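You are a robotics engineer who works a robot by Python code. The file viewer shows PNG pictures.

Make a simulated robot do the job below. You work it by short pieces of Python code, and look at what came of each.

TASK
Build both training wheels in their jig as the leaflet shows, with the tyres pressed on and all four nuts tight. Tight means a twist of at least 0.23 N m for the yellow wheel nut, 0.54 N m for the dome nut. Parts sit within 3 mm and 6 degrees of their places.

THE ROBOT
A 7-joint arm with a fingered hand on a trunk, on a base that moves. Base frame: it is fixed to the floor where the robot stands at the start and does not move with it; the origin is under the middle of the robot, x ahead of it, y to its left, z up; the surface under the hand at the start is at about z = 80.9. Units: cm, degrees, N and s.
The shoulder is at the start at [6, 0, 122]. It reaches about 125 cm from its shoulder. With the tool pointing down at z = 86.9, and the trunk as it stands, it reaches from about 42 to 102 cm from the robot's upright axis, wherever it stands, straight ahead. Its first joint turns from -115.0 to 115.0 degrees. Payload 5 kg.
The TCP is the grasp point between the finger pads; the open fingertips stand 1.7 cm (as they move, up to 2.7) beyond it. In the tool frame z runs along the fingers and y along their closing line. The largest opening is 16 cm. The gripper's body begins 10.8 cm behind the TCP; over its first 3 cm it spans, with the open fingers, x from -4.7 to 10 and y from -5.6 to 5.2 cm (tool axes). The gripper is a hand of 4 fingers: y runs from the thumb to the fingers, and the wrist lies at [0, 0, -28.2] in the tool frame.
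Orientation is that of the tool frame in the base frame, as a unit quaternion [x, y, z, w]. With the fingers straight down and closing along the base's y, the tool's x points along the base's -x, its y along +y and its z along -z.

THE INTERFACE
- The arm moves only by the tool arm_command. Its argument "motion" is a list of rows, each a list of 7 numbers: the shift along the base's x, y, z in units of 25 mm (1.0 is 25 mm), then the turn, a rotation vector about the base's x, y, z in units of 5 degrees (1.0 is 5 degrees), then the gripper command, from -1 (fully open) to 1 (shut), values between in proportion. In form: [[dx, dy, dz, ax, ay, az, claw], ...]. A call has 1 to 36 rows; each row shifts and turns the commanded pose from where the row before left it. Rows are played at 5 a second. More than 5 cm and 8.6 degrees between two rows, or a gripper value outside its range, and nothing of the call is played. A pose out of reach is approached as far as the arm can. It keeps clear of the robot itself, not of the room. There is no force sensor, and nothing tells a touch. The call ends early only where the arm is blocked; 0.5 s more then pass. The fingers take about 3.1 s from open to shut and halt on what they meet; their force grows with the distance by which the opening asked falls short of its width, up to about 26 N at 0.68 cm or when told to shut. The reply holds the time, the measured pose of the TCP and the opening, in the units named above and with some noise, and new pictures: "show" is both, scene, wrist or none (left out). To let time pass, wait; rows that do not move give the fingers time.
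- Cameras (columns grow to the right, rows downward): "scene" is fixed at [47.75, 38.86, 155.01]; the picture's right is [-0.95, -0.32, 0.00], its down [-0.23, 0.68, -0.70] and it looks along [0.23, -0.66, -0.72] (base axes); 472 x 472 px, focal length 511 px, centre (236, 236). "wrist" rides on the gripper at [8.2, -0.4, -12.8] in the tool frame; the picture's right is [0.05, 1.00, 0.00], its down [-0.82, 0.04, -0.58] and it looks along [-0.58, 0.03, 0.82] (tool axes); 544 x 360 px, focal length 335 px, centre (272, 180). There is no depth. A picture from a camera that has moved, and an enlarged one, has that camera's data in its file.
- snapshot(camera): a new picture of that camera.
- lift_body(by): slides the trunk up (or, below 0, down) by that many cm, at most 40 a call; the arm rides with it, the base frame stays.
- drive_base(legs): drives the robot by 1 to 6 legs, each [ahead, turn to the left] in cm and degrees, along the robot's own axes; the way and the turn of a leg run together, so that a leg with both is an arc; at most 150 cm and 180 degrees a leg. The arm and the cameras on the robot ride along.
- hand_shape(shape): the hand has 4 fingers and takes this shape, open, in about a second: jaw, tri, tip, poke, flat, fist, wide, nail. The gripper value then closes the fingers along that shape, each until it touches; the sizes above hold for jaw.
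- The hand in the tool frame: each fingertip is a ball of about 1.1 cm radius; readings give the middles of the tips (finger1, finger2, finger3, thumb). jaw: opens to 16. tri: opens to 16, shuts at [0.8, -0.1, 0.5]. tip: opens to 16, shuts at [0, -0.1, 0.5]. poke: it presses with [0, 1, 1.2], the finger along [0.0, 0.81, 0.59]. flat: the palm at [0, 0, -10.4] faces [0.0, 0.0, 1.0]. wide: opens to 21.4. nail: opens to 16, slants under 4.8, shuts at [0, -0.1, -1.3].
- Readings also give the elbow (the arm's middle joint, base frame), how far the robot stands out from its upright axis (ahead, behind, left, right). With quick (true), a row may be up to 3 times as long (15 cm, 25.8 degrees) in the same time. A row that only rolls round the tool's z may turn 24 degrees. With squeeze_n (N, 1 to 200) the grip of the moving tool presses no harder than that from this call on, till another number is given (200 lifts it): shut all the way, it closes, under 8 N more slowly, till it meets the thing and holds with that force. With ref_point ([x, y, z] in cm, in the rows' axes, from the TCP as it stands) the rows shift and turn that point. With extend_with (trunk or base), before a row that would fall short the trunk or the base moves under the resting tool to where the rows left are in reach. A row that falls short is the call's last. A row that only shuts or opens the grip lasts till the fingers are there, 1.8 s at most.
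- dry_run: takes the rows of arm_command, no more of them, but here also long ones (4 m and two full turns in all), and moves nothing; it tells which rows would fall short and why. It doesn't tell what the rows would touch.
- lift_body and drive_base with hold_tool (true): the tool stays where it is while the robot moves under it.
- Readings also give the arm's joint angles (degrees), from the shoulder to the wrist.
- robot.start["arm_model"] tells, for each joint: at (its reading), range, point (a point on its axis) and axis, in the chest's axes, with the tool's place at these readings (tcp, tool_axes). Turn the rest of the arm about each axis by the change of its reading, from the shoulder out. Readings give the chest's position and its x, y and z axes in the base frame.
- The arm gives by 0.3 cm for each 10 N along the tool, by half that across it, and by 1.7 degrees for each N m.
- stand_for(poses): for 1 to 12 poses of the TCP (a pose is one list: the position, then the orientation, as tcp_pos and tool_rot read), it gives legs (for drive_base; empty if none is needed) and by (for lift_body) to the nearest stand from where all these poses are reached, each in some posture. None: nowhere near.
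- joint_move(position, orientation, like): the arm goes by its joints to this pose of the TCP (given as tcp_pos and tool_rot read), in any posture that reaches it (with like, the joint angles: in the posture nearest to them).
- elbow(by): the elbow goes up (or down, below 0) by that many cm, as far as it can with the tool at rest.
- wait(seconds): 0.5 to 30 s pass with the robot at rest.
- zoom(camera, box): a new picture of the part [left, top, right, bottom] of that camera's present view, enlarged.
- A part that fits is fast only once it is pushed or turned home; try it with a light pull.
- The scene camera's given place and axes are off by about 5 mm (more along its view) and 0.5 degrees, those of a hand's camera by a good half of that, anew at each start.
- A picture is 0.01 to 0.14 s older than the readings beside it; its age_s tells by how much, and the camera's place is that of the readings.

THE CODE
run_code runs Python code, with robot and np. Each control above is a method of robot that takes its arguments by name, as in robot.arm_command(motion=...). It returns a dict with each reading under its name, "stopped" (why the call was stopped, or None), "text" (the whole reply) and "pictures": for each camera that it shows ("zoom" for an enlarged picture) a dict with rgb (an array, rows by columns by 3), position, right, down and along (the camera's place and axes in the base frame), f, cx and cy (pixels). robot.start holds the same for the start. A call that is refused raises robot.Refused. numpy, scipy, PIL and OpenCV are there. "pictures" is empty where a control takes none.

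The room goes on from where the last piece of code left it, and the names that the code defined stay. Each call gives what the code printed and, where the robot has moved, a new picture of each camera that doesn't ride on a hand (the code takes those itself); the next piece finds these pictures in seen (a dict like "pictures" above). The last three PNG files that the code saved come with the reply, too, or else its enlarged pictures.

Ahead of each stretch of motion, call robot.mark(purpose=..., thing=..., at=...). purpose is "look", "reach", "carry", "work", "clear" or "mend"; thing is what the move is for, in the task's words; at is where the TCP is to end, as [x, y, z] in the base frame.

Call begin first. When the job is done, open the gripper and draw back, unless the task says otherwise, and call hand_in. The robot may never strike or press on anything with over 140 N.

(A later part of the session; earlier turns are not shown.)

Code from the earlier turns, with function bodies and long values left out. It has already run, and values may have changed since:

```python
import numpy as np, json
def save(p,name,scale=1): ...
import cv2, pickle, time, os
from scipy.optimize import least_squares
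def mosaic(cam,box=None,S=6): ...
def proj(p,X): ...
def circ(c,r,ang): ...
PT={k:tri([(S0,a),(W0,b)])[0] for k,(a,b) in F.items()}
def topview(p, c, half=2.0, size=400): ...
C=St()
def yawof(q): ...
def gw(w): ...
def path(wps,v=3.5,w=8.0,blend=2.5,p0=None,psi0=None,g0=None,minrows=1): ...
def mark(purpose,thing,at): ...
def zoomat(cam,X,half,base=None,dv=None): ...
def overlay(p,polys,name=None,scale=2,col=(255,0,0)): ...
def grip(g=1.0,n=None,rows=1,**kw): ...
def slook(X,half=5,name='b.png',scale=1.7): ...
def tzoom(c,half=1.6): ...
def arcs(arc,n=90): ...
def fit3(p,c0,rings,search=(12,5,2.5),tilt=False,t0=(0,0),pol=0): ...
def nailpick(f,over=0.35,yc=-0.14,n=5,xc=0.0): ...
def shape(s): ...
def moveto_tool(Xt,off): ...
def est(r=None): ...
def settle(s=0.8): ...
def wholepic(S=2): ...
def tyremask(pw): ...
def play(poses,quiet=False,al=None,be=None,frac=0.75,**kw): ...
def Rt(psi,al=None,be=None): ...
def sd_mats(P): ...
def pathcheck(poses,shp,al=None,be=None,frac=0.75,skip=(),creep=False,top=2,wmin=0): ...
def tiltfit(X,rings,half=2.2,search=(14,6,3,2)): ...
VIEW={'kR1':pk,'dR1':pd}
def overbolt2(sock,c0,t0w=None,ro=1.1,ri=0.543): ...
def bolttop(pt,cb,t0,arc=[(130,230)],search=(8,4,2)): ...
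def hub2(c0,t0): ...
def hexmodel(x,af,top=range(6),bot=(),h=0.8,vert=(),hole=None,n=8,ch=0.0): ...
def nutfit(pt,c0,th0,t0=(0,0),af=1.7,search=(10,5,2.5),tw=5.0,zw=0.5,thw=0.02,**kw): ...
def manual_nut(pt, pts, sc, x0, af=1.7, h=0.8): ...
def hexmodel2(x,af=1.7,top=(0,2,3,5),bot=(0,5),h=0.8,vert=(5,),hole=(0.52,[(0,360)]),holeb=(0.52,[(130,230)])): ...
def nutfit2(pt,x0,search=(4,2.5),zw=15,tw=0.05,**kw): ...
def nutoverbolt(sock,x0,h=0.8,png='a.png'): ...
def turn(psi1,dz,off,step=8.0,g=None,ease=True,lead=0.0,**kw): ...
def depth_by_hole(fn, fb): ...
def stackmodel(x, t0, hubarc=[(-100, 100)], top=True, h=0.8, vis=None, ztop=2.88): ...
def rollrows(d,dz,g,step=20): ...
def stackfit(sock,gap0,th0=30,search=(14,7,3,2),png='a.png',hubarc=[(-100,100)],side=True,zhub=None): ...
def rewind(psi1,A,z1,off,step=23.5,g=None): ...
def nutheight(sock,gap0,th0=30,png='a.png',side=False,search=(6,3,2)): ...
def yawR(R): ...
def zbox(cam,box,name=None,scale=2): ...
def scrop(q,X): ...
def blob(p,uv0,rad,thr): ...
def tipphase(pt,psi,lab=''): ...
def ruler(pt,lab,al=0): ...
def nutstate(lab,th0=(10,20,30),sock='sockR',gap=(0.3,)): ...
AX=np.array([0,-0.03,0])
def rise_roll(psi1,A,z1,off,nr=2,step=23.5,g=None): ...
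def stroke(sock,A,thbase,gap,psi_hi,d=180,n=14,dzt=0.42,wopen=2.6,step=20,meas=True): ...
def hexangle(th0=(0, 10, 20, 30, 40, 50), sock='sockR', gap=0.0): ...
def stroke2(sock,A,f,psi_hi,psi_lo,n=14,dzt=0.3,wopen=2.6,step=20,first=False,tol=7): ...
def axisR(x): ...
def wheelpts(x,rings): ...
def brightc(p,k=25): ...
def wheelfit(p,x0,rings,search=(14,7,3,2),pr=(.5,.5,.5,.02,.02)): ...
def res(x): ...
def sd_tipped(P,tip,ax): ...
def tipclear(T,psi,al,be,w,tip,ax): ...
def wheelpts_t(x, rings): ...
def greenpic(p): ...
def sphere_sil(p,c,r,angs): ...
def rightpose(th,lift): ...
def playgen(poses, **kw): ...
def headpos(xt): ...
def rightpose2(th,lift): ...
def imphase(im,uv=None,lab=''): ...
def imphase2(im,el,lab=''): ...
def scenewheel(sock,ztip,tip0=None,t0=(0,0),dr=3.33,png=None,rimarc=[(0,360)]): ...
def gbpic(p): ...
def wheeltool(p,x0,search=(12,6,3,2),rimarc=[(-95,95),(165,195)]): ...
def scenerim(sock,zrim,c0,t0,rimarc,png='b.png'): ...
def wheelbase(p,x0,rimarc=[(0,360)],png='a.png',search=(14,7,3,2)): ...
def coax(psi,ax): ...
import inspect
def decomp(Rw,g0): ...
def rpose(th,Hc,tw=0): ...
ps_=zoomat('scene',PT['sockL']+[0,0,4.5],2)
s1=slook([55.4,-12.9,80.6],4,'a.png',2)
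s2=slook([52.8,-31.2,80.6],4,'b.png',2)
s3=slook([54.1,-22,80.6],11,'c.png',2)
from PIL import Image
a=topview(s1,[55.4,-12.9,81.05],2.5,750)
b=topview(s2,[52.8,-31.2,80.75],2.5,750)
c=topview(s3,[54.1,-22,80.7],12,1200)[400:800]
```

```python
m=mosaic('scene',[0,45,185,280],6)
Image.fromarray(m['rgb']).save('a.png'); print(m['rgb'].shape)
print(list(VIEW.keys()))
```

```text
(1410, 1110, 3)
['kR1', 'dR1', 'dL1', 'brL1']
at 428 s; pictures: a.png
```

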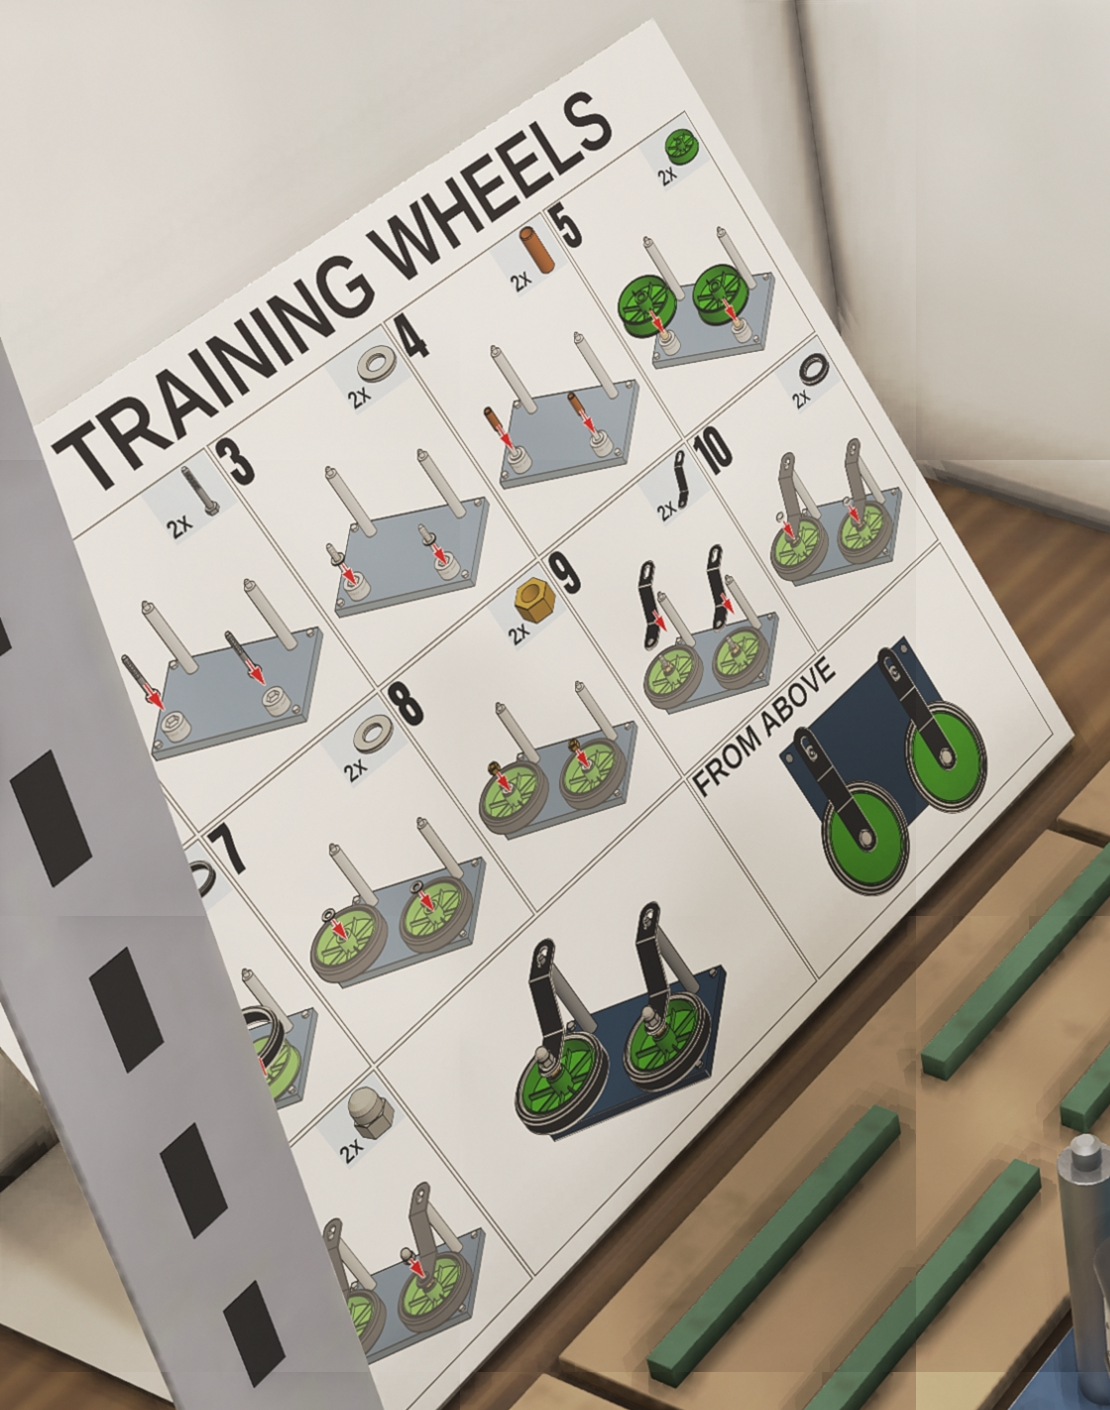

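```python
for t,p_,psi_,g_,tp_,rot_,w_ in C.log:
    if 285<t<420: print(t,np.round(p_,2),round(psi_,1),round(g_,2),'w',w_,'err',np.round(np.array(tp_)-p_,2),'dpsi',round(((yawof(rot_)[0]-psi_+180)%360)-180,2))
```

```text
288.2 [ 62.7  -31.15  89.3 ] -136.2 0.65 w 3.01 err [-0.05 -0.28  0.12] dpsi 0.08
289.3 [ 62.7  -31.15  87.66] -136.2 0.65 w 3.0 err [-0.07 -0.11  0.09] dpsi 0.08
291.4 [ 62.66 -31.19  87.66] -136.2 1.0 w 1.49 err [-0.06 -0.02  0.09] dpsi -0.03
292.5 [ 62.64 -31.19  87.64] -181.2 1.0 w 1.34 err [-0.09 -0.19  0.28] dpsi -0.54
293.5 [ 62.62 -31.19  87.62] -226.2 1.0 w 1.34 err [-0.1  -0.25  0.23] dpsi -0.24
295.1 [ 62.62 -31.14  87.58] -316.2 1.0 w 1.44 err [-0.15 -0.12  0.89] dpsi -0.28
296.6 [ 62.62 -31.14  87.58] -316.2 0.65 w 2.91 err [-0.06 -0.1   0.  ] dpsi 0.08
299.0 [ 62.7  -31.15  87.88] -135.1 0.65 w 2.87 err [ 0.02 -0.21  0.13] dpsi 0.32
300.5 [ 62.7  -31.15  87.88] -135.1 1.0 w 1.31 err [-0.1  -0.21  0.01] dpsi -0.08
303.4 [ 62.66 -31.11  87.8 ] -315.1 1.0 w 1.0 err [-0.11 -0.18  0.05] dpsi -0.44
304.9 [ 62.66 -31.11  87.8 ] -315.1 0.68 w 2.63 err [-0.13 -0.15  0.03] dpsi -0.08
307.5 [ 62.7  -31.15  87.8 ] -132.8 0.68 w 2.53 err [ 0.01 -0.19 -0.05] dpsi 0.36
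309.0 [ 62.7  -31.15  87.8 ] -132.8 1.0 w 1.35 err [-0.   -0.19 -0.09] dpsi 0.1
311.5 [ 62.66 -31.11  87.72] -312.8 1.0 w 1.25 err [ 0.03 -0.2   0.27] dpsi -0.3
313.0 [ 62.66 -31.11  87.72] -312.8 0.68 w 2.69 err [-0.08 -0.33  0.14] dpsi 0.1
315.4 [ 62.7  -31.15  87.68] -125.5 0.68 w 2.68 err [ 0.1  -0.09  0.09] dpsi 0.4
316.9 [ 62.7  -31.15  87.68] -125.5 1.0 w 1.39 err [-0.   -0.2  -0.02] dpsi -0.12
318.3 [ 62.67 -31.16  87.65] -205.5 1.0 w 1.07 err [ 0.1  -0.15  0.38] dpsi -0.07
319.2 [ 62.65 -31.14  87.63] -245.5 1.0 w 1.15 err [-0.15 -0.3   0.5 ] dpsi -0.19
320.0 [ 62.65 -31.13  87.63] -270.5 1.0 w 1.21 err [-0.05 -0.24  0.38] dpsi -0.01
321.5 [ 62.65 -31.13  87.63] -270.5 0.68 w 2.63 err [-0.1  -0.13 -0.02] dpsi 0.15
323.4 [ 62.7  -31.15  87.7 ] -141.5 0.68 w 2.61 err [ 0.04 -0.08  0.07] dpsi 0.31
324.5 [ 62.7  -31.15  87.7 ] -141.5 1.0 w 1.46 err [ 0.05 -0.13 -0.13] dpsi 0.06
326.4 [ 62.65 -31.13  87.65] -271.5 1.0 w 1.32 err [-0.17 -0.4   0.57] dpsi -0.26
327.4 [ 62.66 -31.11  87.63] -321.5 1.0 w 1.31 err [-0.22 -0.15  0.52] dpsi -0.19
328.9 [ 62.66 -31.11  87.63] -321.5 0.68 w 2.66 err [-0.   -0.07 -0.12] dpsi 0.06
330.4 [ 62.7 -31.   96. ] -297.5 0.68 w 2.57 err [ 0.03  0.08 -0.06] dpsi 0.2
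331.3 [ 62.7 -31.   96. ] -297.5 -1 w 15.94 err [-0.13  0.01 -0.15] dpsi -0.06
334.8 [66.5 -8.  96.5] -12.0 0.69 w 2.36 err [-0.11 -0.25 -0.15] dpsi 0.29
337.3 [72.53  3.72 84.23] 6.0 0.69 w 2.43 err [-0.14 -0.03 -0.07] dpsi 0.04
338.6 [73.77  3.82 81.1 ] 6.0 0.69 w 2.47 err [-0.   -0.09 -0.04] dpsi 0.04
339.6 [73.77  3.82 80.93] 6.0 1.0 w 1.39 err [-0.06 -0.06  0.13] dpsi 0.04
340.8 [72.88  3.73 83.69] 6.0 1.0 w 0.89 err [-0.11 -0.04 -0.08] dpsi 0.04
344.0 [ 64.96 -15.1   89.86] 45.0 1.0 w 0.82 err [-0.03  0.01  0.06] dpsi 0.04
344.9 [ 64.87 -15.16  89.51] 45.0 1.0 w 0.82 err [-0.09 -0.07  0.05] dpsi 0.04
346.2 [ 64.93 -15.19  88.31] 45.0 1.0 w 0.82 err [-0.14 -0.02 -0.08] dpsi 0.15
348.4 [ 64.93 -15.19  87.41] 45.0 0.66 w 2.72 err [-0.04 -0.02 -0.16] dpsi 0.15
350.9 [ 64.95 -15.36  89.4 ] 105.0 0.66 w 2.71 err [-0.18 -0.1  -0.11] dpsi 0.11
351.8 [ 64.95 -15.36  89.4 ] 105.0 -1 w 15.67 err [-0.18 -0.12 -0.13] dpsi 0.11
354.9 [ 64.95 -15.36  89.4 ] 105.0 0.66 w 2.81 err [-0.18 -0.13 -0.14] dpsi 0.11
356.1 [ 64.95 -15.36  88.15] 105.0 0.66 w 2.81 err [-0.08 -0.12 -0.08] dpsi 0.11
356.7 [ 64.9  -15.35  87.99] 105.0 0.66 w 2.81 err [-0.1  -0.   -0.04] dpsi 0.11
358.4 [ 64.9  -15.35  87.99] 105.0 1.0 w 1.46 err [-0.11 -0.01 -0.09] dpsi 0.11
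360.8 [ 64.96 -15.33  87.92] -65.0 1.0 w 1.42 err [-0.11 -0.06 -0.07] dpsi 0.0
362.3 [ 64.96 -15.33  87.92] -65.0 0.68 w 2.69 err [-0.12 -0.06 -0.09] dpsi 0.32
364.6 [ 64.9  -15.35  87.93] 114.0 0.68 w 2.71 err [-0.16 -0.09 -0.11] dpsi 0.24
366.1 [ 64.9  -15.35  87.93] 114.0 1.0 w 1.37 err [-0.2  -0.08 -0.14] dpsi -0.17
368.7 [ 64.96 -15.33  87.86] -65.0 1.0 w 1.22 err [ 0.04 -0.07  0.03] dpsi -0.25
370.2 [ 64.96 -15.33  87.86] -65.0 0.68 w 2.59 err [-0.02  0.03 -0.17] dpsi 0.16
372.6 [ 64.9  -15.35  87.86] 114.0 0.68 w 2.58 err [-0.12  0.09 -0.08] dpsi 0.24
373.9 [ 64.9  -15.35  87.86] 114.0 1.0 w 1.15 err [-0.23  0.11  0.03] dpsi 0.24
376.4 [ 64.96 -15.33  87.78] -65.0 1.0 w 1.14 err [-0.05  0.11  0.1 ] dpsi -0.35
377.9 [ 64.96 -15.33  87.78] -65.0 0.68 w 2.58 err [-0.05  0.05 -0.15] dpsi 0.16
380.3 [ 64.9  -15.35  87.85] 114.0 0.68 w 2.59 err [-0.26  0.04 -0.35] dpsi 0.4
381.8 [ 64.9  -15.35  87.85] 114.0 1.0 w 1.2 err [-0.21 -0.05 -0.07] dpsi 0.24
384.3 [ 64.96 -15.33  87.78] -65.0 1.0 w 1.05 err [-0.12  0.22  0.06] dpsi -0.35
385.8 [ 64.96 -15.33  87.78] -65.0 0.68 w 2.68 err [-0.16  0.21 -0.12] dpsi 0.16
388.3 [ 64.9  -15.35  87.79] 114.0 0.68 w 2.65 err [-0.12  0.22 -0.12] dpsi 0.24
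389.6 [ 64.9  -15.35  87.79] 114.0 1.0 w 1.15 err [-0.21  0.01 -0.1 ] dpsi 0.08
392.1 [ 64.96 -15.33  87.72] -65.0 1.0 w 0.38 err [-0.06 -0.13  0.45] dpsi -0.25
393.4 [ 64.96 -15.33  87.72] -65.0 0.68 w 2.7 err [-0.18  0.15  0.05] dpsi 0.16
395.7 [ 64.9  -15.35  87.72] 109.8 0.68 w 2.73 err [-0.17  0.02 -0.2 ] dpsi 0.6
396.4 [ 64.9  -15.35  87.72] 109.8 1.0 w 2.14 err [-0.15  0.04 -0.15] dpsi 0.03
398.9 [ 64.96 -15.33  87.64] -65.0 1.0 w 0.0 err [-0.08  0.01  0.07] dpsi -0.09
400.2 [ 64.96 -15.33  87.64] -65.0 0.68 w 2.73 err [-0.06  0.23 -0.23] dpsi 0.16
402.5 [ 63.78 -12.55  88.1 ] -65.0 0.68 w 2.61 err [-0.07  0.26 -0.11] dpsi -0.08
403.0 [ 63.85 -12.69  88.21] -65.0 0.68 w 2.61 err [-0.27  0.21 -0.15] dpsi -0.08
404.7 [ 63.85 -12.69  88.21] -65.0 1.0 w 1.01 err [-0.14  0.27 -0.15] dpsi -0.08
406.2 [ 64.37 -13.9   88.74] -65.0 1.0 w 0.75 err [-0.13  0.3   0.03] dpsi 0.1
407.8 [ 64.99 -15.57  88.85] -65.0 1.0 w 0.77 err [-0.04  0.29  0.41] dpsi 0.32
409.9 [ 64.95 -15.92  89.31] -14.0 1.0 w 0.54 err [-0.18  0.13 -0.05] dpsi 0.19
411.6 [ 65.03 -15.96  88.98] -14.0 1.0 w 0.78 err [0.   0.22 0.25] dpsi 0.24
413.1 [ 65.03 -15.62  88.83] -14.0 1.0 w 0.69 err [-0.1   0.12  0.05] dpsi 0.24
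415.4 [ 64.   -12.84  88.21] -14.0 1.0 w 0.64 err [-0.08  0.12  0.02] dpsi 0.01
417.1 [ 64.   -12.84  88.21] -14.0 0.65 w 2.93 err [-0.27  0.26 -0.21] dpsi 0.13
419.6 [ 63.04 -10.72  91.72] -62.0 -0.75 w 8.47 err [-0.16  0.31 -0.2 ] dpsi 0.26
at 428 s; pictures: none, as the robot has not moved
```

```python
pt=tzoom([-0.1,-0.15,-1.9],1.7); save(pt,'a.png',2)
```

```text
(sock, gap0, th0=30, png='a.png', side=False, search=(6, 3, 2))
at 428 s; pictures: a.png
```

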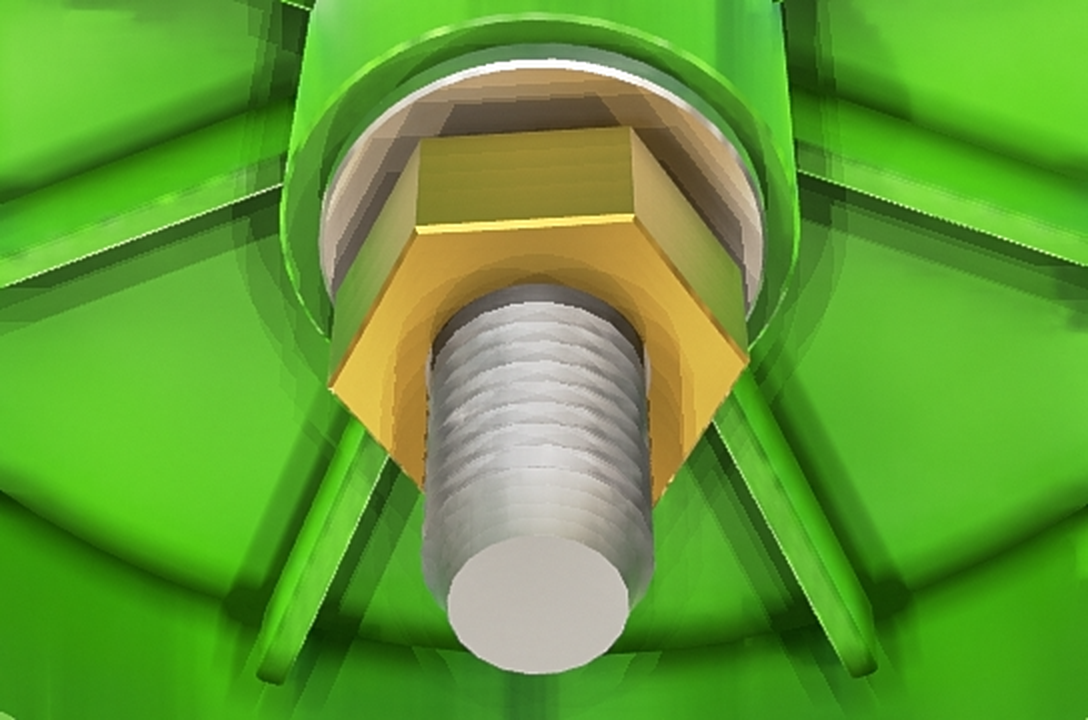

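```python
import dis
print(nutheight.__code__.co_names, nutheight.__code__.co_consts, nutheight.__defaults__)
pts=[(0,0,416,235),(1,0,635,222),(2,0,750,360),(5,0,328,388),(0,1,420,139),(1,1,631,126)]
def nutw(pt,pts,x0,sc=2,tilt=(0.7,0.26)):
    Rm=axisR(tilt)
    def model(x,i,l):
        a=np.radians(x[3]+60*i-30); return Rm@np.array([np.cos(a)*x[5]/np.sqrt(3),np.sin(a)*x[5]/np.sqrt(3),x[4]*l])+x[:3]
    def res(x):
        return np.r_[np.concatenate([proj(pt,model(x,i,l))[0]-np.array([u,v])/sc for i,l,u,v in pts]),(x[5]-1.7)*1000]
    o=least_squares(res,np.r_[x0,0.8,1.7]); print(o.x.round(3),np.abs(o.fun).max()); return o.x
xn=nutw(pt,pts,[-0.1,-0.15,-2,0])
f=fit3(pt,np.array([-0.097,-0.165,-3.623]),[(0.38,0,[(0,360)])],search=(10,4,2),t0=(0.7,0.26)); print(f['c'],f['rms'])
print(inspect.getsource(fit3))
```

```text
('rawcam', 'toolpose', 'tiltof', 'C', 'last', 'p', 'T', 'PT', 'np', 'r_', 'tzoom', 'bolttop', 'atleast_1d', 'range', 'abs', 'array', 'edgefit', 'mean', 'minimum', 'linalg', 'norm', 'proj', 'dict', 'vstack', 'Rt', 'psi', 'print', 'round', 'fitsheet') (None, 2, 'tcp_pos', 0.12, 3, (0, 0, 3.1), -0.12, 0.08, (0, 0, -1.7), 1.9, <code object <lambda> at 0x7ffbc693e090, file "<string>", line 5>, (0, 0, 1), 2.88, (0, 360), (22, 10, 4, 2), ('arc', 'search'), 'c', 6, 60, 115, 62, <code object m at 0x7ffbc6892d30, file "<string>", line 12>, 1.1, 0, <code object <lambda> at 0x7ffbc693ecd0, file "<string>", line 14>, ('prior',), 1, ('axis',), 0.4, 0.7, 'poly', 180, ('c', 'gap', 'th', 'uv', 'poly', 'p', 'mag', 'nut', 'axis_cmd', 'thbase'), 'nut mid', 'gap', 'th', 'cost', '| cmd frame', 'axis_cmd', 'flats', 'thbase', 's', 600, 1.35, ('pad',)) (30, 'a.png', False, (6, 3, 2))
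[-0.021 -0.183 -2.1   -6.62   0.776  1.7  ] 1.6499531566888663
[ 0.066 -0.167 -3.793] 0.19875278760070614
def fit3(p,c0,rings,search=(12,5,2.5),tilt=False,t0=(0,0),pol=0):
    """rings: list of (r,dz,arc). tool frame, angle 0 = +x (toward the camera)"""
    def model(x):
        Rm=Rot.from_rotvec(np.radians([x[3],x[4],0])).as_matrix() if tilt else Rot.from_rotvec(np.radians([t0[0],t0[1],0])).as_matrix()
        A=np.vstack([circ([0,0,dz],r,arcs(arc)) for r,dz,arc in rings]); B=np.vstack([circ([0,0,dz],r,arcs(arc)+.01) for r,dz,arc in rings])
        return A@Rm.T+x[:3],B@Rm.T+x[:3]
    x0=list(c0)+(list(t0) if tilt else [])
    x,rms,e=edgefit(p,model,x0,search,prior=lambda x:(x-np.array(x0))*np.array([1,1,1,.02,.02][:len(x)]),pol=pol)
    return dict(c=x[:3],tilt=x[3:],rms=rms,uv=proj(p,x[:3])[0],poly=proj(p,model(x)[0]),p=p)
at 428 s; pictures: none, as the robot has not moved
```

```python
AXL=np.array([64.95,-15.34])
ps=[(C.p.copy(),C.psi,gw(14.6))]
mark('clear','left wheel',np.r_[AXL,91.2])
play(ps,squeeze_n=8)
print(C.last['fingertips'])
rc,ax=scenerim('sockL',85.61,np.array([0,0]),[0,0],[(60,215)],png='b.png')
ps=path([(np.r_[AXL,88.5],-46,gw(14.6)),(np.r_[AXL,91.2],0,gw(14.6))],v=1.3,w=8,blend=1)
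_=pathcheck(ps,'jaw',0,0,skip=('yL','yR','socks'),top=2)
```

```text
t=429.9 cmd=[ 65.127 -15.266  85.47 ] psi=-52.1 err=[-0.197  0.236 -0.19 ] dpsi=-0.12 tilt=[-0.4  -0.82] w=14.6 j=[37.8, 49.8, 29.7, 111.8, -48.5, 30.5, -11.6] 
[[3.03, 8.28, 0.73], [0.0, 8.35, 0.56], [-2.98, 8.39, 0.59], [-0.04, -8.59, 0.41]]
rim centre [0.044 0.075] axis [ 0.001 -0.005  1.   ] head [0.04 0.09] rms 0.02
0 [ 65.1 -15.3  86.1] -51 [-0.2 -0.6] [(0.82, 'wheelL', 'thumb'), (3.15, 'posts', 'outer')]
1 [ 65.  -15.3  87.3] -48 [-0.1 -0.5] [(1.13, 'wheelL', 'thumb'), (3.49, 'posts', 'outer')]
2 [ 65.  -15.3  88.4] -43 [-0.1 -0.4] [(1.82, 'wheelL', 'thumb'), (3.35, 'wheelR', 'thumb')]
3 [ 65.  -15.3  89. ] -36 [-0.1 -0.3] [(2.32, 'wheelL', 'thumb'), (2.98, 'wheelR', 'thumb')]
4 [ 65.  -15.3  89.5] -29 [-0.1 -0.2] [(2.7, 'wheelL', 'mid'), (2.8, 'wheelR', 'thumb')]
5 [ 65.  -15.3  89.9] -22 [-0.  -0.1] [(2.85, 'wheelR', 'thumb'), (3.05, 'wheelL', 'mid')]
6 [ 65.  -15.3  90.3] -15 [0. 0.] [(3.1, 'wheelR', 'thumb'), (3.41, 'wheelL', 'mid')]
7 [ 65.  -15.3  90.8] -8 [0. 0.] [(3.47, 'wheelR', 'thumb'), (3.79, 'wheelL', 'mid')]
8 [ 65.  -15.3  91.1] -3 [0. 0.] [(3.78, 'wheelR', 'thumb'), (4.05, 'wheelL', 'mid')]
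9 [ 65.  -15.3  91.2] 0 [0. 0.] [(3.95, 'wheelR', 'thumb'), (4.19, 'wheelL', 'mid')]
at 430 s; pictures: scene, b.png
```

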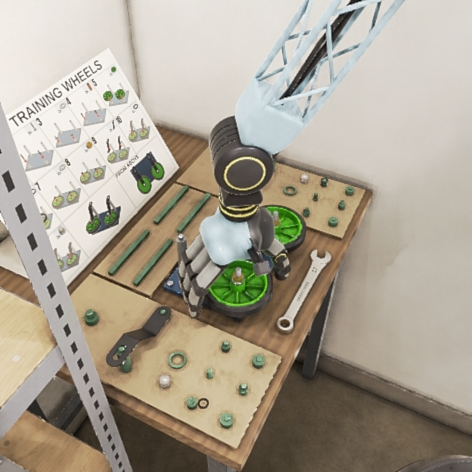

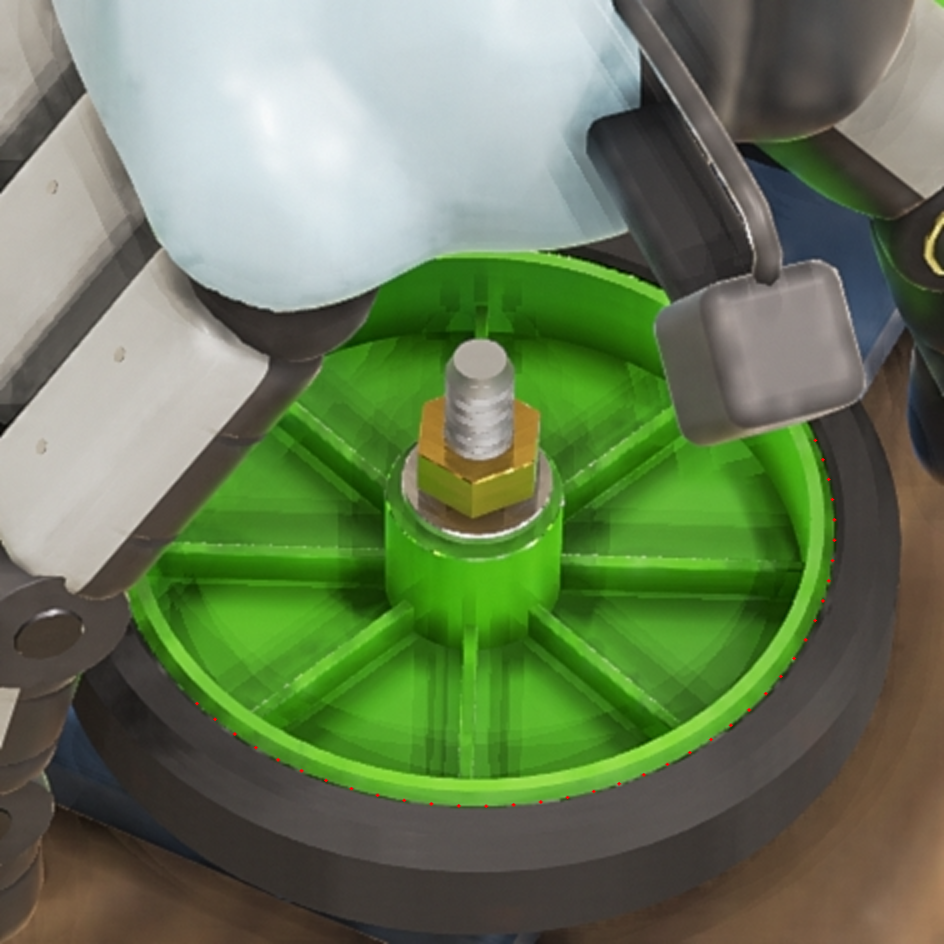

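```python
play(ps,al=0,be=0)
shape('tip')
mark('reach','left yellow nut',np.r_[AXL,87.8])
T=np.r_[64.97,-15.33,88.7]
ps=path([(np.r_[AXL,90.6],80,gw(2.7)),(T,104.6,gw(2.7))],v=0.7,w=8,blend=0.5)
ps=[(q,a,gw(2.7)) for q,a,g in ps]
print(len(ps))
play(ps)
settle(0.5)
f=nutheight('sockL',[0.0,0.1,0.2],[25,35],png='a.png')
w=wholepic(1); save(w,'b.png',1.6)
```

```text
t=432.2 cmd=[ 64.95 -15.34  91.2 ] psi=0.0 err=[-0.22  0.15 -0.18] dpsi=0.23 tilt=[ 0.11 -0.11] w=14.63 j=[49.6, 50.5, 45.9, 112.3, -55.2, 42.2, -59.9] 
15
t=436.5 cmd=[ 64.97 -15.33  88.7 ] psi=104.6 err=[-0.17  0.22 -0.3 ] dpsi=-0.06 tilt=[0.32 0.04] w=2.77 j=[58.0, 62.7, 59.2, 111.8, -71.0, 53.5, -154.9] 
t=437.0 cmd=[ 64.97 -15.33  88.7 ] psi=104.6 err=[-0.16  0.21 -0.29] dpsi=-0.06 tilt=[0.32 0.04] w=2.72 j=[58.0, 62.7, 59.2, 111.8, -71.0, 53.5, -154.7] 
  tips [[3.02, 12.43, -1.59], [0.05, 2.32, 0.59], [-3.03, 12.25, -1.18], [0.04, -2.64, 0.37]]
nut mid [0.145 0.168 1.689] gap 0.101 th 31.2 cost 0.11 | cmd frame [ 64.844 -15.513  87.011] flats 13.4
at 437 s; pictures: scene, a.png, b.png
```

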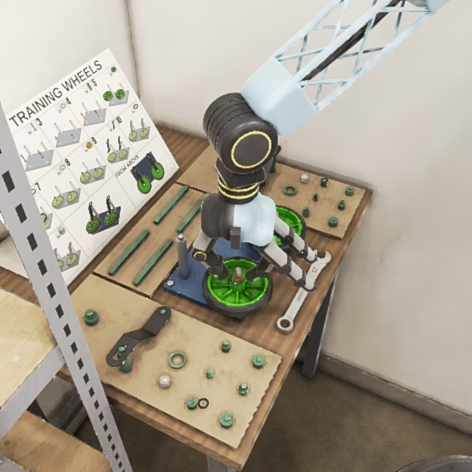

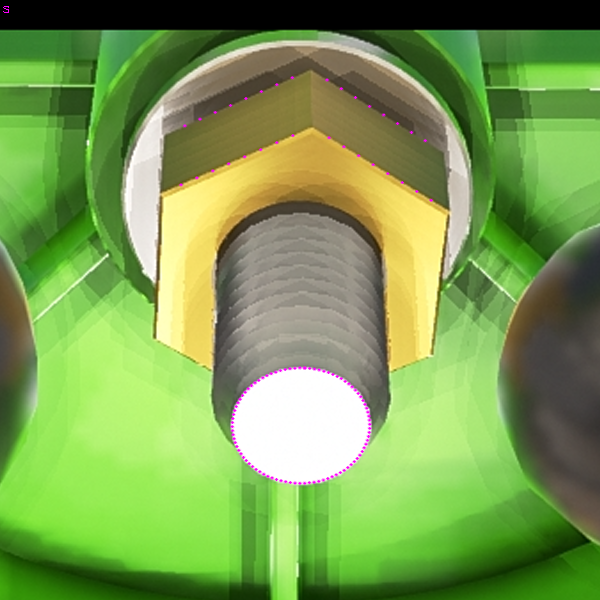

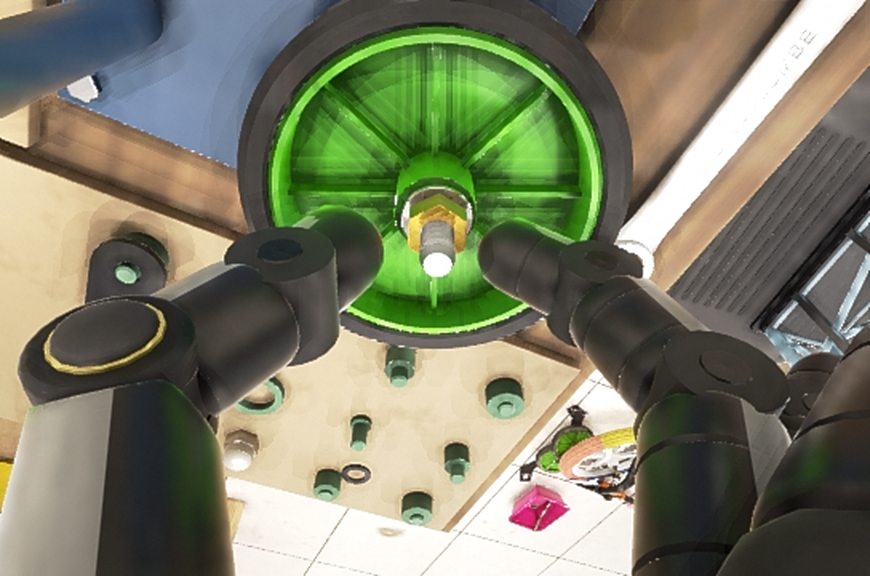

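```python
T=moveto_tool(f['c'] if 'nut' not in f else f['nut'],[-0.09,-0.06,0.75]); print(T, f['c'], f.get('nut'))
```

```text
[ 64.809 -15.615  87.761] [0.145 0.168 1.689] [0.145 0.168 1.689]
at 437 s; pictures: none, as the robot has not moved
```

```python
play([((C.p+T)/2+np.r_[(T-C.p)[:2]/2,0],103.4,C.g),(T,103.4,C.g)])
f=nutheight('sockL',[0.0,0.1,0.2],[25,35],png='a.png')
```

```text
t=437.9 cmd=[ 64.809 -15.615  87.761] psi=103.4 err=[-0.139  0.305 -0.241] dpsi=-0.00 tilt=[0.23 0.11] w=2.72 j=[57.8, 63.1, 58.3, 111.8, -71.7, 52.7, -153.5] 
nut mid [-0.049 -0.084  0.74 ] gap 0.102 th 30.2 cost 0.16 | cmd frame [ 64.879 -15.548  87.021] flats 13.2
at 438 s; pictures: scene, a.png
```

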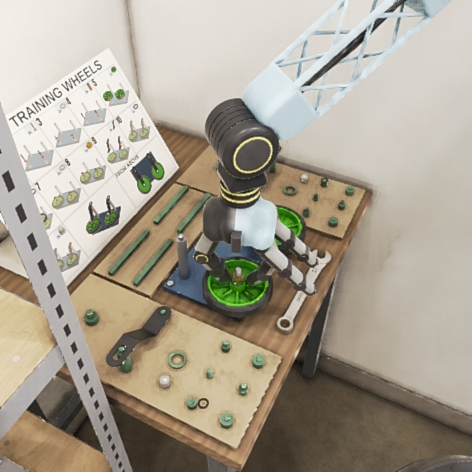

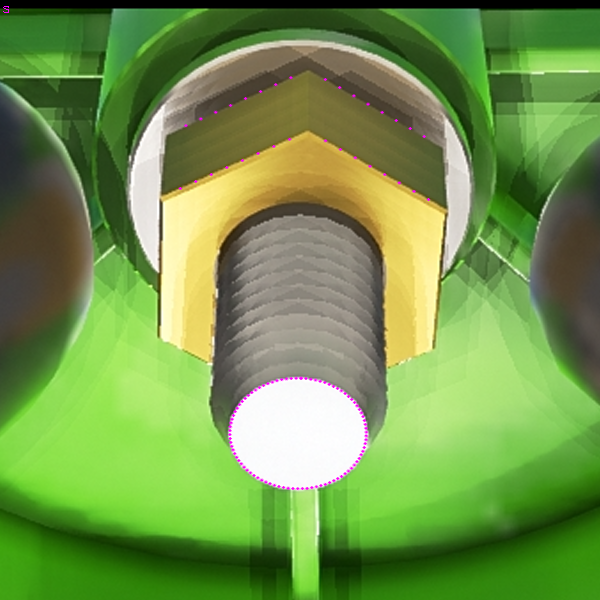

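```python
mark('work','left yellow nut',C.p)
grip(1.0,8)
pt1=tzoom([-0.09,-0.06,0.5],2.2)
turn(23.4,-0.035,AX,step=12)
print(C.last['fingertips'])
pt2=tzoom([-0.09,-0.06,0.5],2.2)
Image.fromarray(np.hstack([pt1['rgb'],pt2['rgb']])).save('a.png')
s=slook(PT['sockL']+[0,0,3],2,'b.png',1.5)
```

```text
t=439.2 cmd=[ 64.809 -15.615  87.761] psi=103.4 err=[-0.119  0.285 -0.221] dpsi=-0.00 tilt=[0.23 0.11] w=1.6 j=[57.8, 63.1, 58.3, 111.8, -71.7, 52.7, -153.5] 
  tips [[3.02, 11.55, -0.85], [0.01, 1.71, 0.51], [-3.03, 11.27, -0.48], [-0.01, -2.01, 0.46]]
t=441.3 cmd=[ 64.826 -15.58   87.726] psi=23.4 err=[-0.266  0.19   0.004] dpsi=-0.20 tilt=[ 0.02 -0.11] w=1.22 j=[51.9, 56.0, 48.8, 112.0, -63.4, 44.1, -77.7] 
[[2.9, 9.38, 0.49], [-0.05, 1.59, 0.55], [-2.97, 9.56, 0.33], [0.01, -1.77, 0.41]]
at 441 s; pictures: scene, a.png, b.png
```

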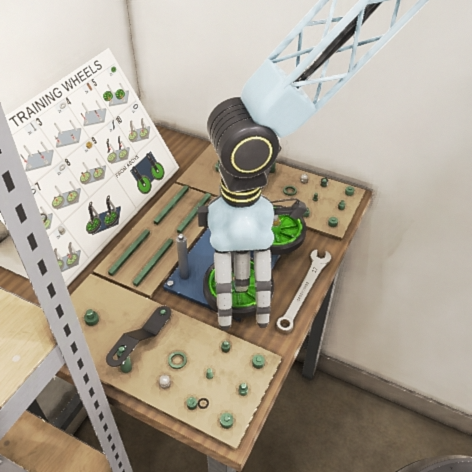

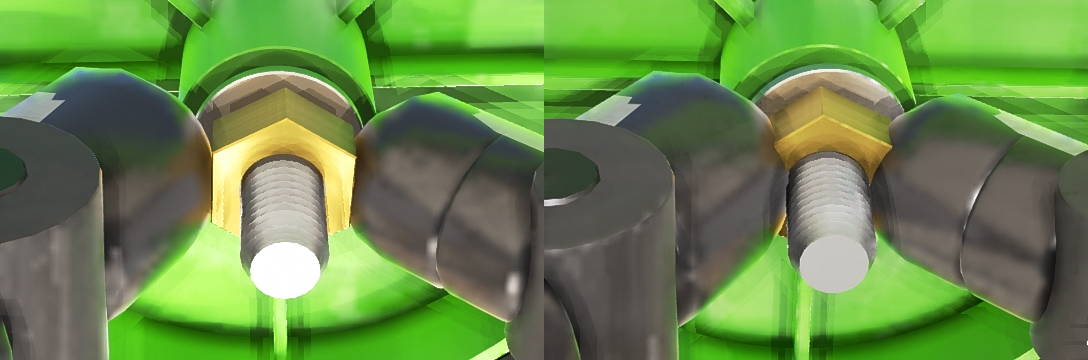

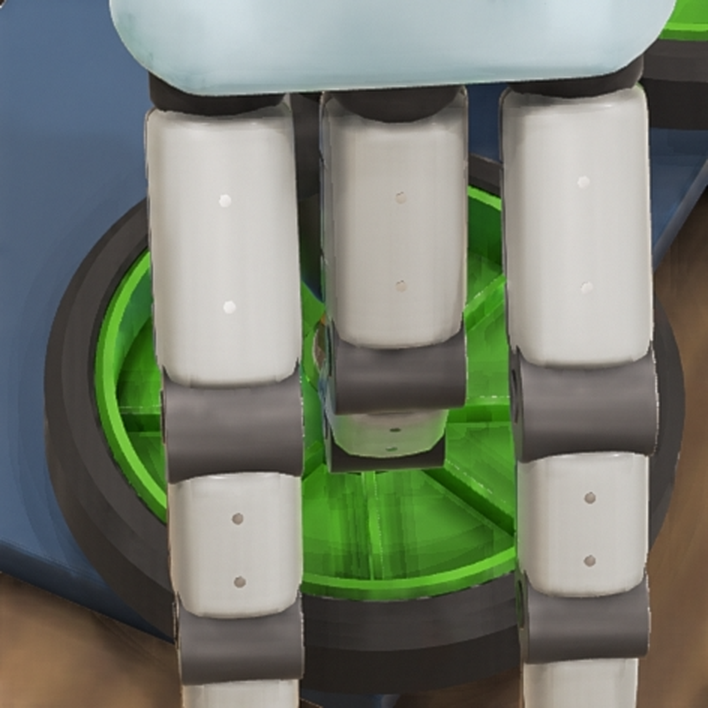

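```python
def pinchlook(name='a.png'):
    pt=tzoom([-0.09,-0.06,0.5],2.2)
    try:
        f=fit3(pt,np.array([0,-0.1,-1.2]),[(0.38,0,[(0,360)])],search=(20,8,3),t0=(0,0)); print('tip',f['c'],round(f['rms'],2))
    except Exception as e: print(e)
    return pt
pa=pinchlook()
A_=C.p+Rt(C.psi)@np.array(AX); print(A_)
turn(-65,-0.12,AX,step=12)
pb=pinchlook()
Image.fromarray(np.hstack([pa['rgb'],pb['rgb']])).save('a.png')
rc,ax=scenerim('sockL',85.61,np.array([0,0]),[0,0],[(100,215)],png='b.png')
```

```text
tip [ 0.054  0.142 -1.349] 0.24
[ 64.838 -15.608  87.726]
t=443.8 cmd=[ 64.865 -15.595  87.606] psi=-65.0 err=[-0.065  0.175 -0.006] dpsi=-0.09 tilt=[ 0.13 -0.22] w=1.17 j=[39.5, 48.0, 31.5, 112.0, -45.3, 32.8, -1.8] 
tip [ 1.349 -0.043 -2.981] 0.45
rim centre [ 0.001 -0.044] axis [0.021 0.008 1.   ] head [-0.066 -0.069] rms 0.02
at 444 s; pictures: scene, a.png, b.png
```

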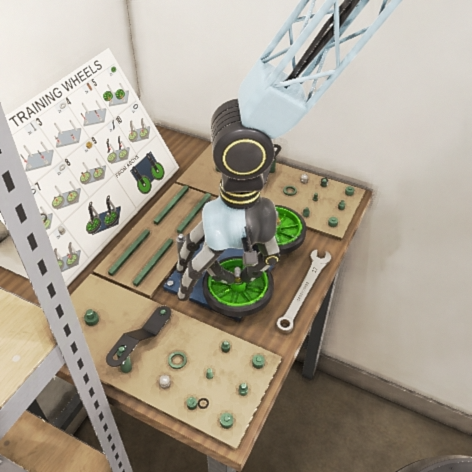

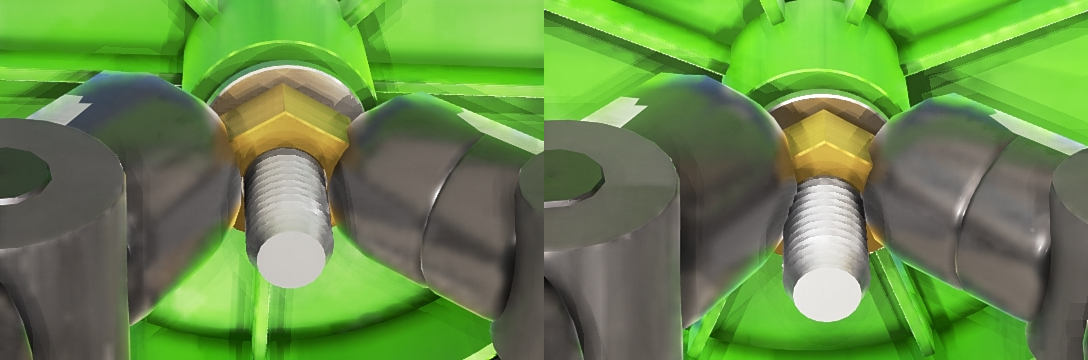

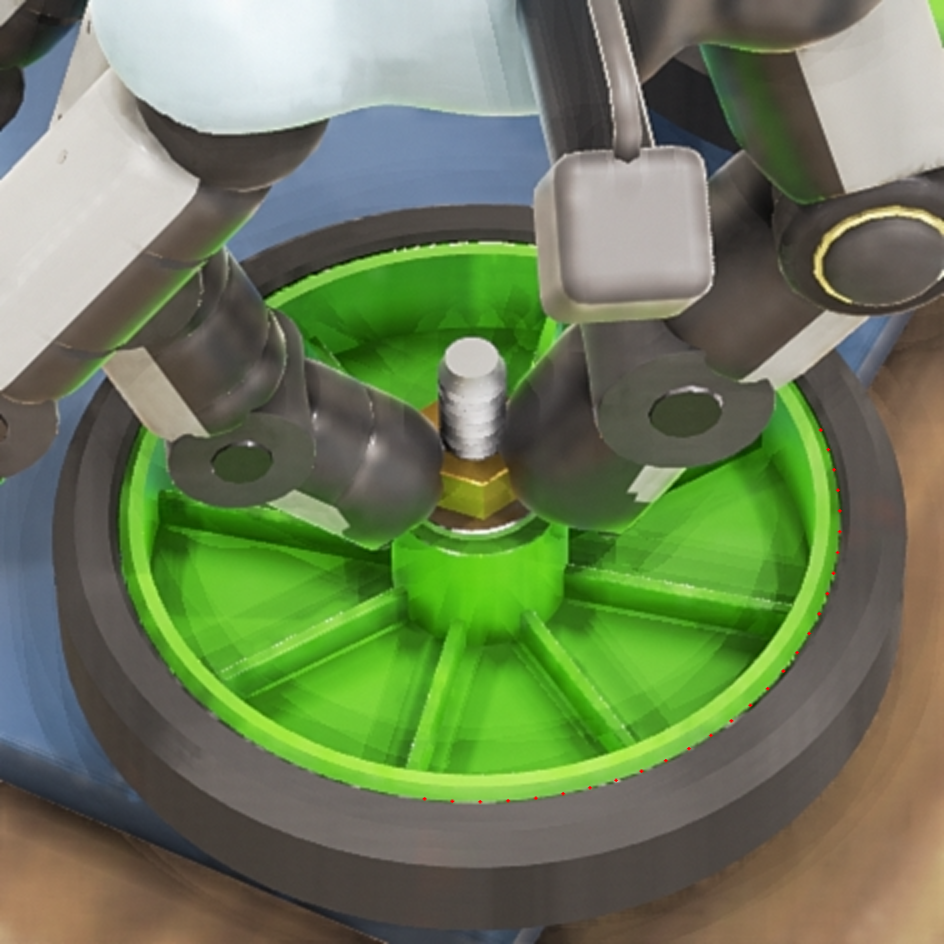

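```python
grip(gw(2.7),8)
T=np.array([64.82,-15.60,87.72])
rewind(115,T+Rt(115)@np.array(AX),87.72,AX)
settle(0.5)
f=nutheight('sockL',[-0.05,0.05,0.15],[25,35],png='a.png')
```

```text
t=445.4 cmd=[ 64.865 -15.595  87.606] psi=-65.0 err=[-0.205  0.345 -0.326] dpsi=0.00 tilt=[0. 0.] w=2.63 j=[39.3, 48.1, 31.3, 111.9, -45.5, 32.9, -1.8] 
  tips [[2.97, 12.22, -1.32], [0.03, 2.42, 0.61], [-3.02, 12.25, -1.31], [-0.04, -2.49, 0.41]]
t=447.9 cmd=[ 64.82 -15.6   87.72] psi=115.0 err=[-0.28  0.22 -0.33] dpsi=0.32 tilt=[-0. -0.] w=2.65 j=[58.4, 64.2, 59.5, 111.9, -73.3, 54.2, -164.4] 
t=448.4 cmd=[ 64.82 -15.6   87.72] psi=115.0 err=[-0.13  0.28 -0.27] dpsi=0.32 tilt=[-0. -0.] w=2.65 j=[58.4, 64.2, 59.5, 111.9, -73.3, 54.2, -164.4] 
  tips [[2.94, 12.45, -1.51], [0.03, 2.42, 0.61], [-2.97, 12.49, -1.45], [-0.04, -2.59, 0.36]]
nut mid [-0.024 -0.042  0.749] gap 0.025 th 28.9 cost 0.16 | cmd frame [ 64.848 -15.56   86.971] flats 26.1
at 448 s; pictures: scene, a.png
```

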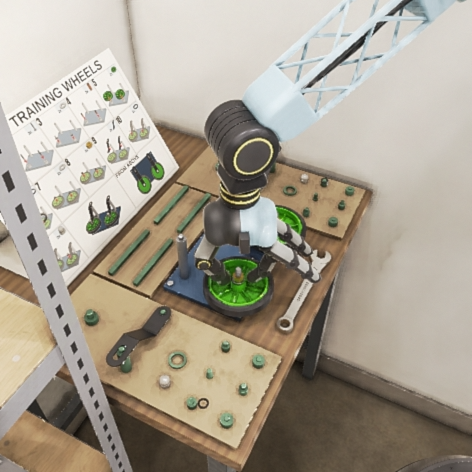

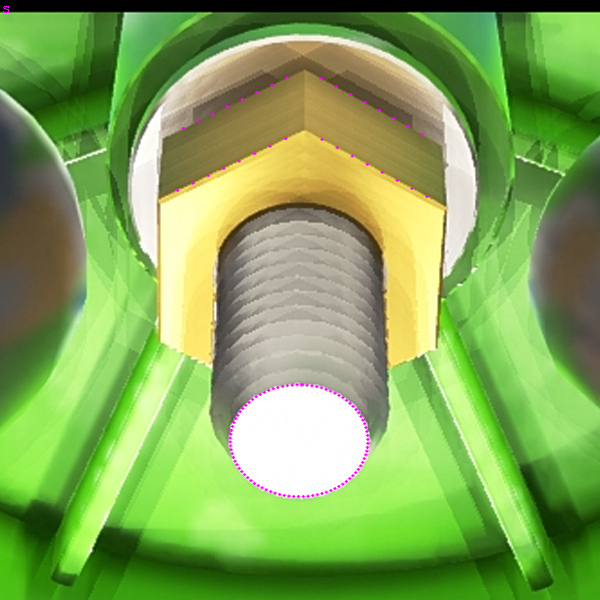

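```python
grip(1.0,8)
turn(25,-0.04,AX,step=12); pa=pinchlook()
Image.fromarray(pa['rgb']).save('a.png')
```

```text
t=449.7 cmd=[ 64.82 -15.6   87.72] psi=115.0 err=[-0.09  0.13 -0.22] dpsi=0.16 tilt=[-0.04  0.16] w=1.31 j=[58.4, 64.2, 59.5, 111.9, -73.2, 54.3, -164.3] 
  tips [[2.99, 11.39, -0.68], [0.06, 1.39, 0.5], [-2.99, 11.6, -0.69], [0.05, -1.77, 0.23]]
t=452.1 cmd=[ 64.835 -15.56   87.68 ] psi=25.0 err=[-0.285  0.12   0.12 ] dpsi=-0.18 tilt=[0.22 0.05] w=1.16 j=[52.4, 56.5, 49.6, 111.9, -63.7, 45.1, -79.1] 
tip [ 2.017 -0.194 -4.024] 0.47
at 452 s; pictures: scene, a.png
```

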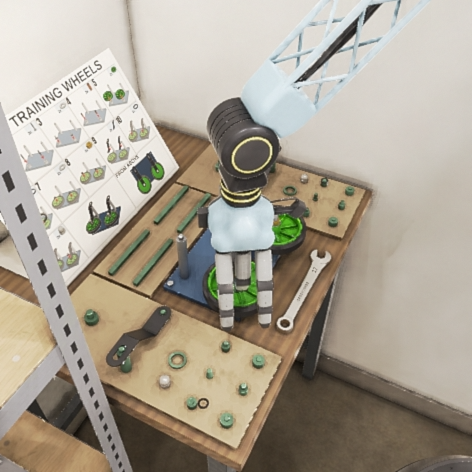

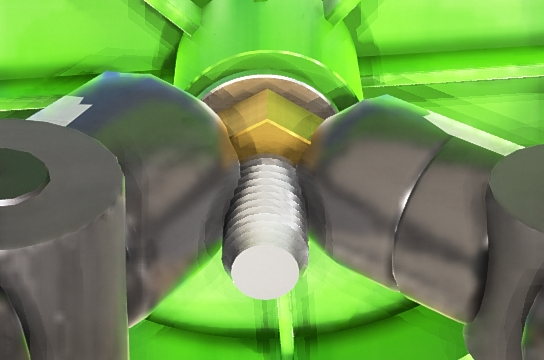

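```python
turn(-65,-0.04,AX,step=12); pa=pinchlook()
Image.fromarray(pa['rgb']).save('b.png')
grip(gw(2.7),8)
f=nutheight('sockL',[-0.1,0.0,0.1],[25,35],png='a.png')
```

```text
t=454.4 cmd=[ 64.874 -15.575  87.64 ] psi=-65.0 err=[-0.184  0.465  0.3  ] dpsi=0.00 tilt=[ 0.07 -0.32] w=1.2 j=[40.3, 48.0, 32.6, 112.1, -45.9, 33.4, -1.4] 
tip [ 1.942 -0.098 -3.987] 0.7
t=455.9 cmd=[ 64.874 -15.575  87.64 ] psi=-65.0 err=[-0.194  0.225 -0.11 ] dpsi=0.32 tilt=[ 0.13 -0.22] w=2.82 j=[40.2, 48.4, 32.3, 112.0, -46.3, 33.1, -1.6] 
  tips [[2.95, 12.37, -1.45], [0.01, 2.56, 0.56], [-2.98, 12.13, -1.13], [-0.07, -2.59, 0.43]]
nut mid [0.011 0.023 0.73 ] gap 0.005 th 25.0 cost 0.54 | cmd frame [ 64.891 -15.555  86.91 ] flats 30.0
at 456 s; pictures: scene, b.png, a.png
```

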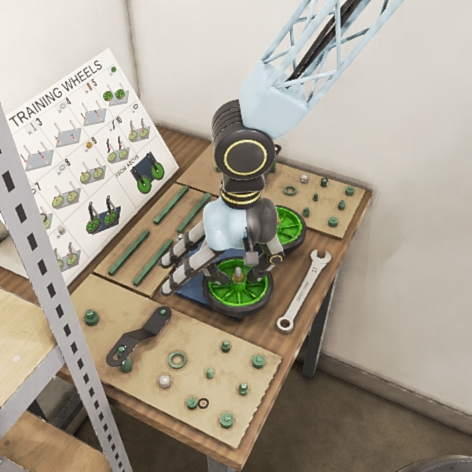

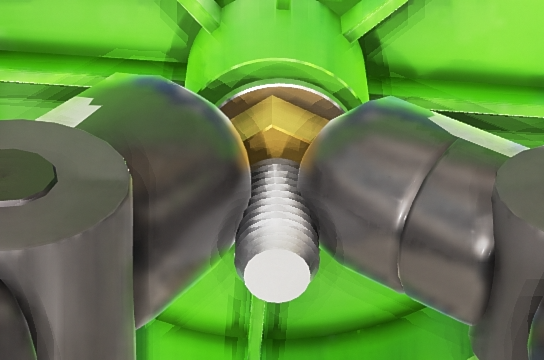

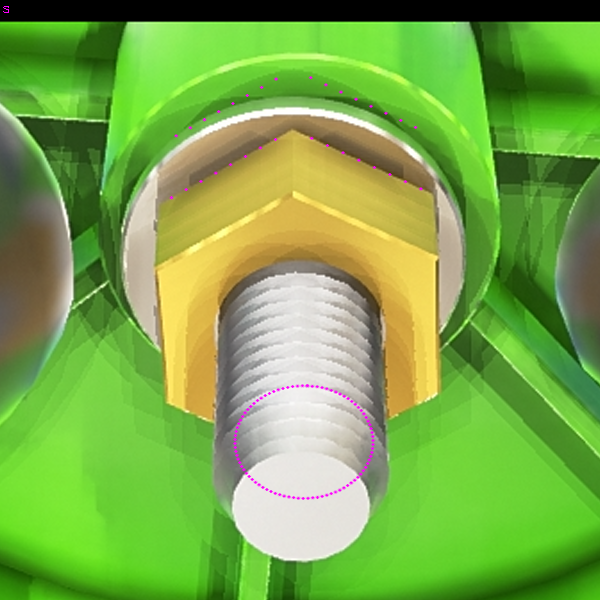

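```python
rc,ax=scenerim('sockL',85.61,np.array([0,0]),[0,0],[(60,215)],png='b.png')
p=wholepic(2)
x=wheeltool(p,np.r_[-0.4,0,-1.35,0,0],rimarc=[(-70,70),(165,195)])
headpos(x)
```

```text
rim centre [-0.011 -0.007] axis [-0.    -0.004  1.   ] head [-0.01   0.007] rms 0.03
tip in tool [-0.296  0.047 -1.617] tilt [0.293 0.393] rms 0.13
reading [-0.194  0.225 -0.11 ] cam [-0.243  0.168 -0.208] fk [-0.09   0.159 -0.291]
head rel. socket floor [-0.168 -0.096  0.035] axis [ 0.008 -0.004  1.   ]
at 456 s; pictures: b.png, a.png
```

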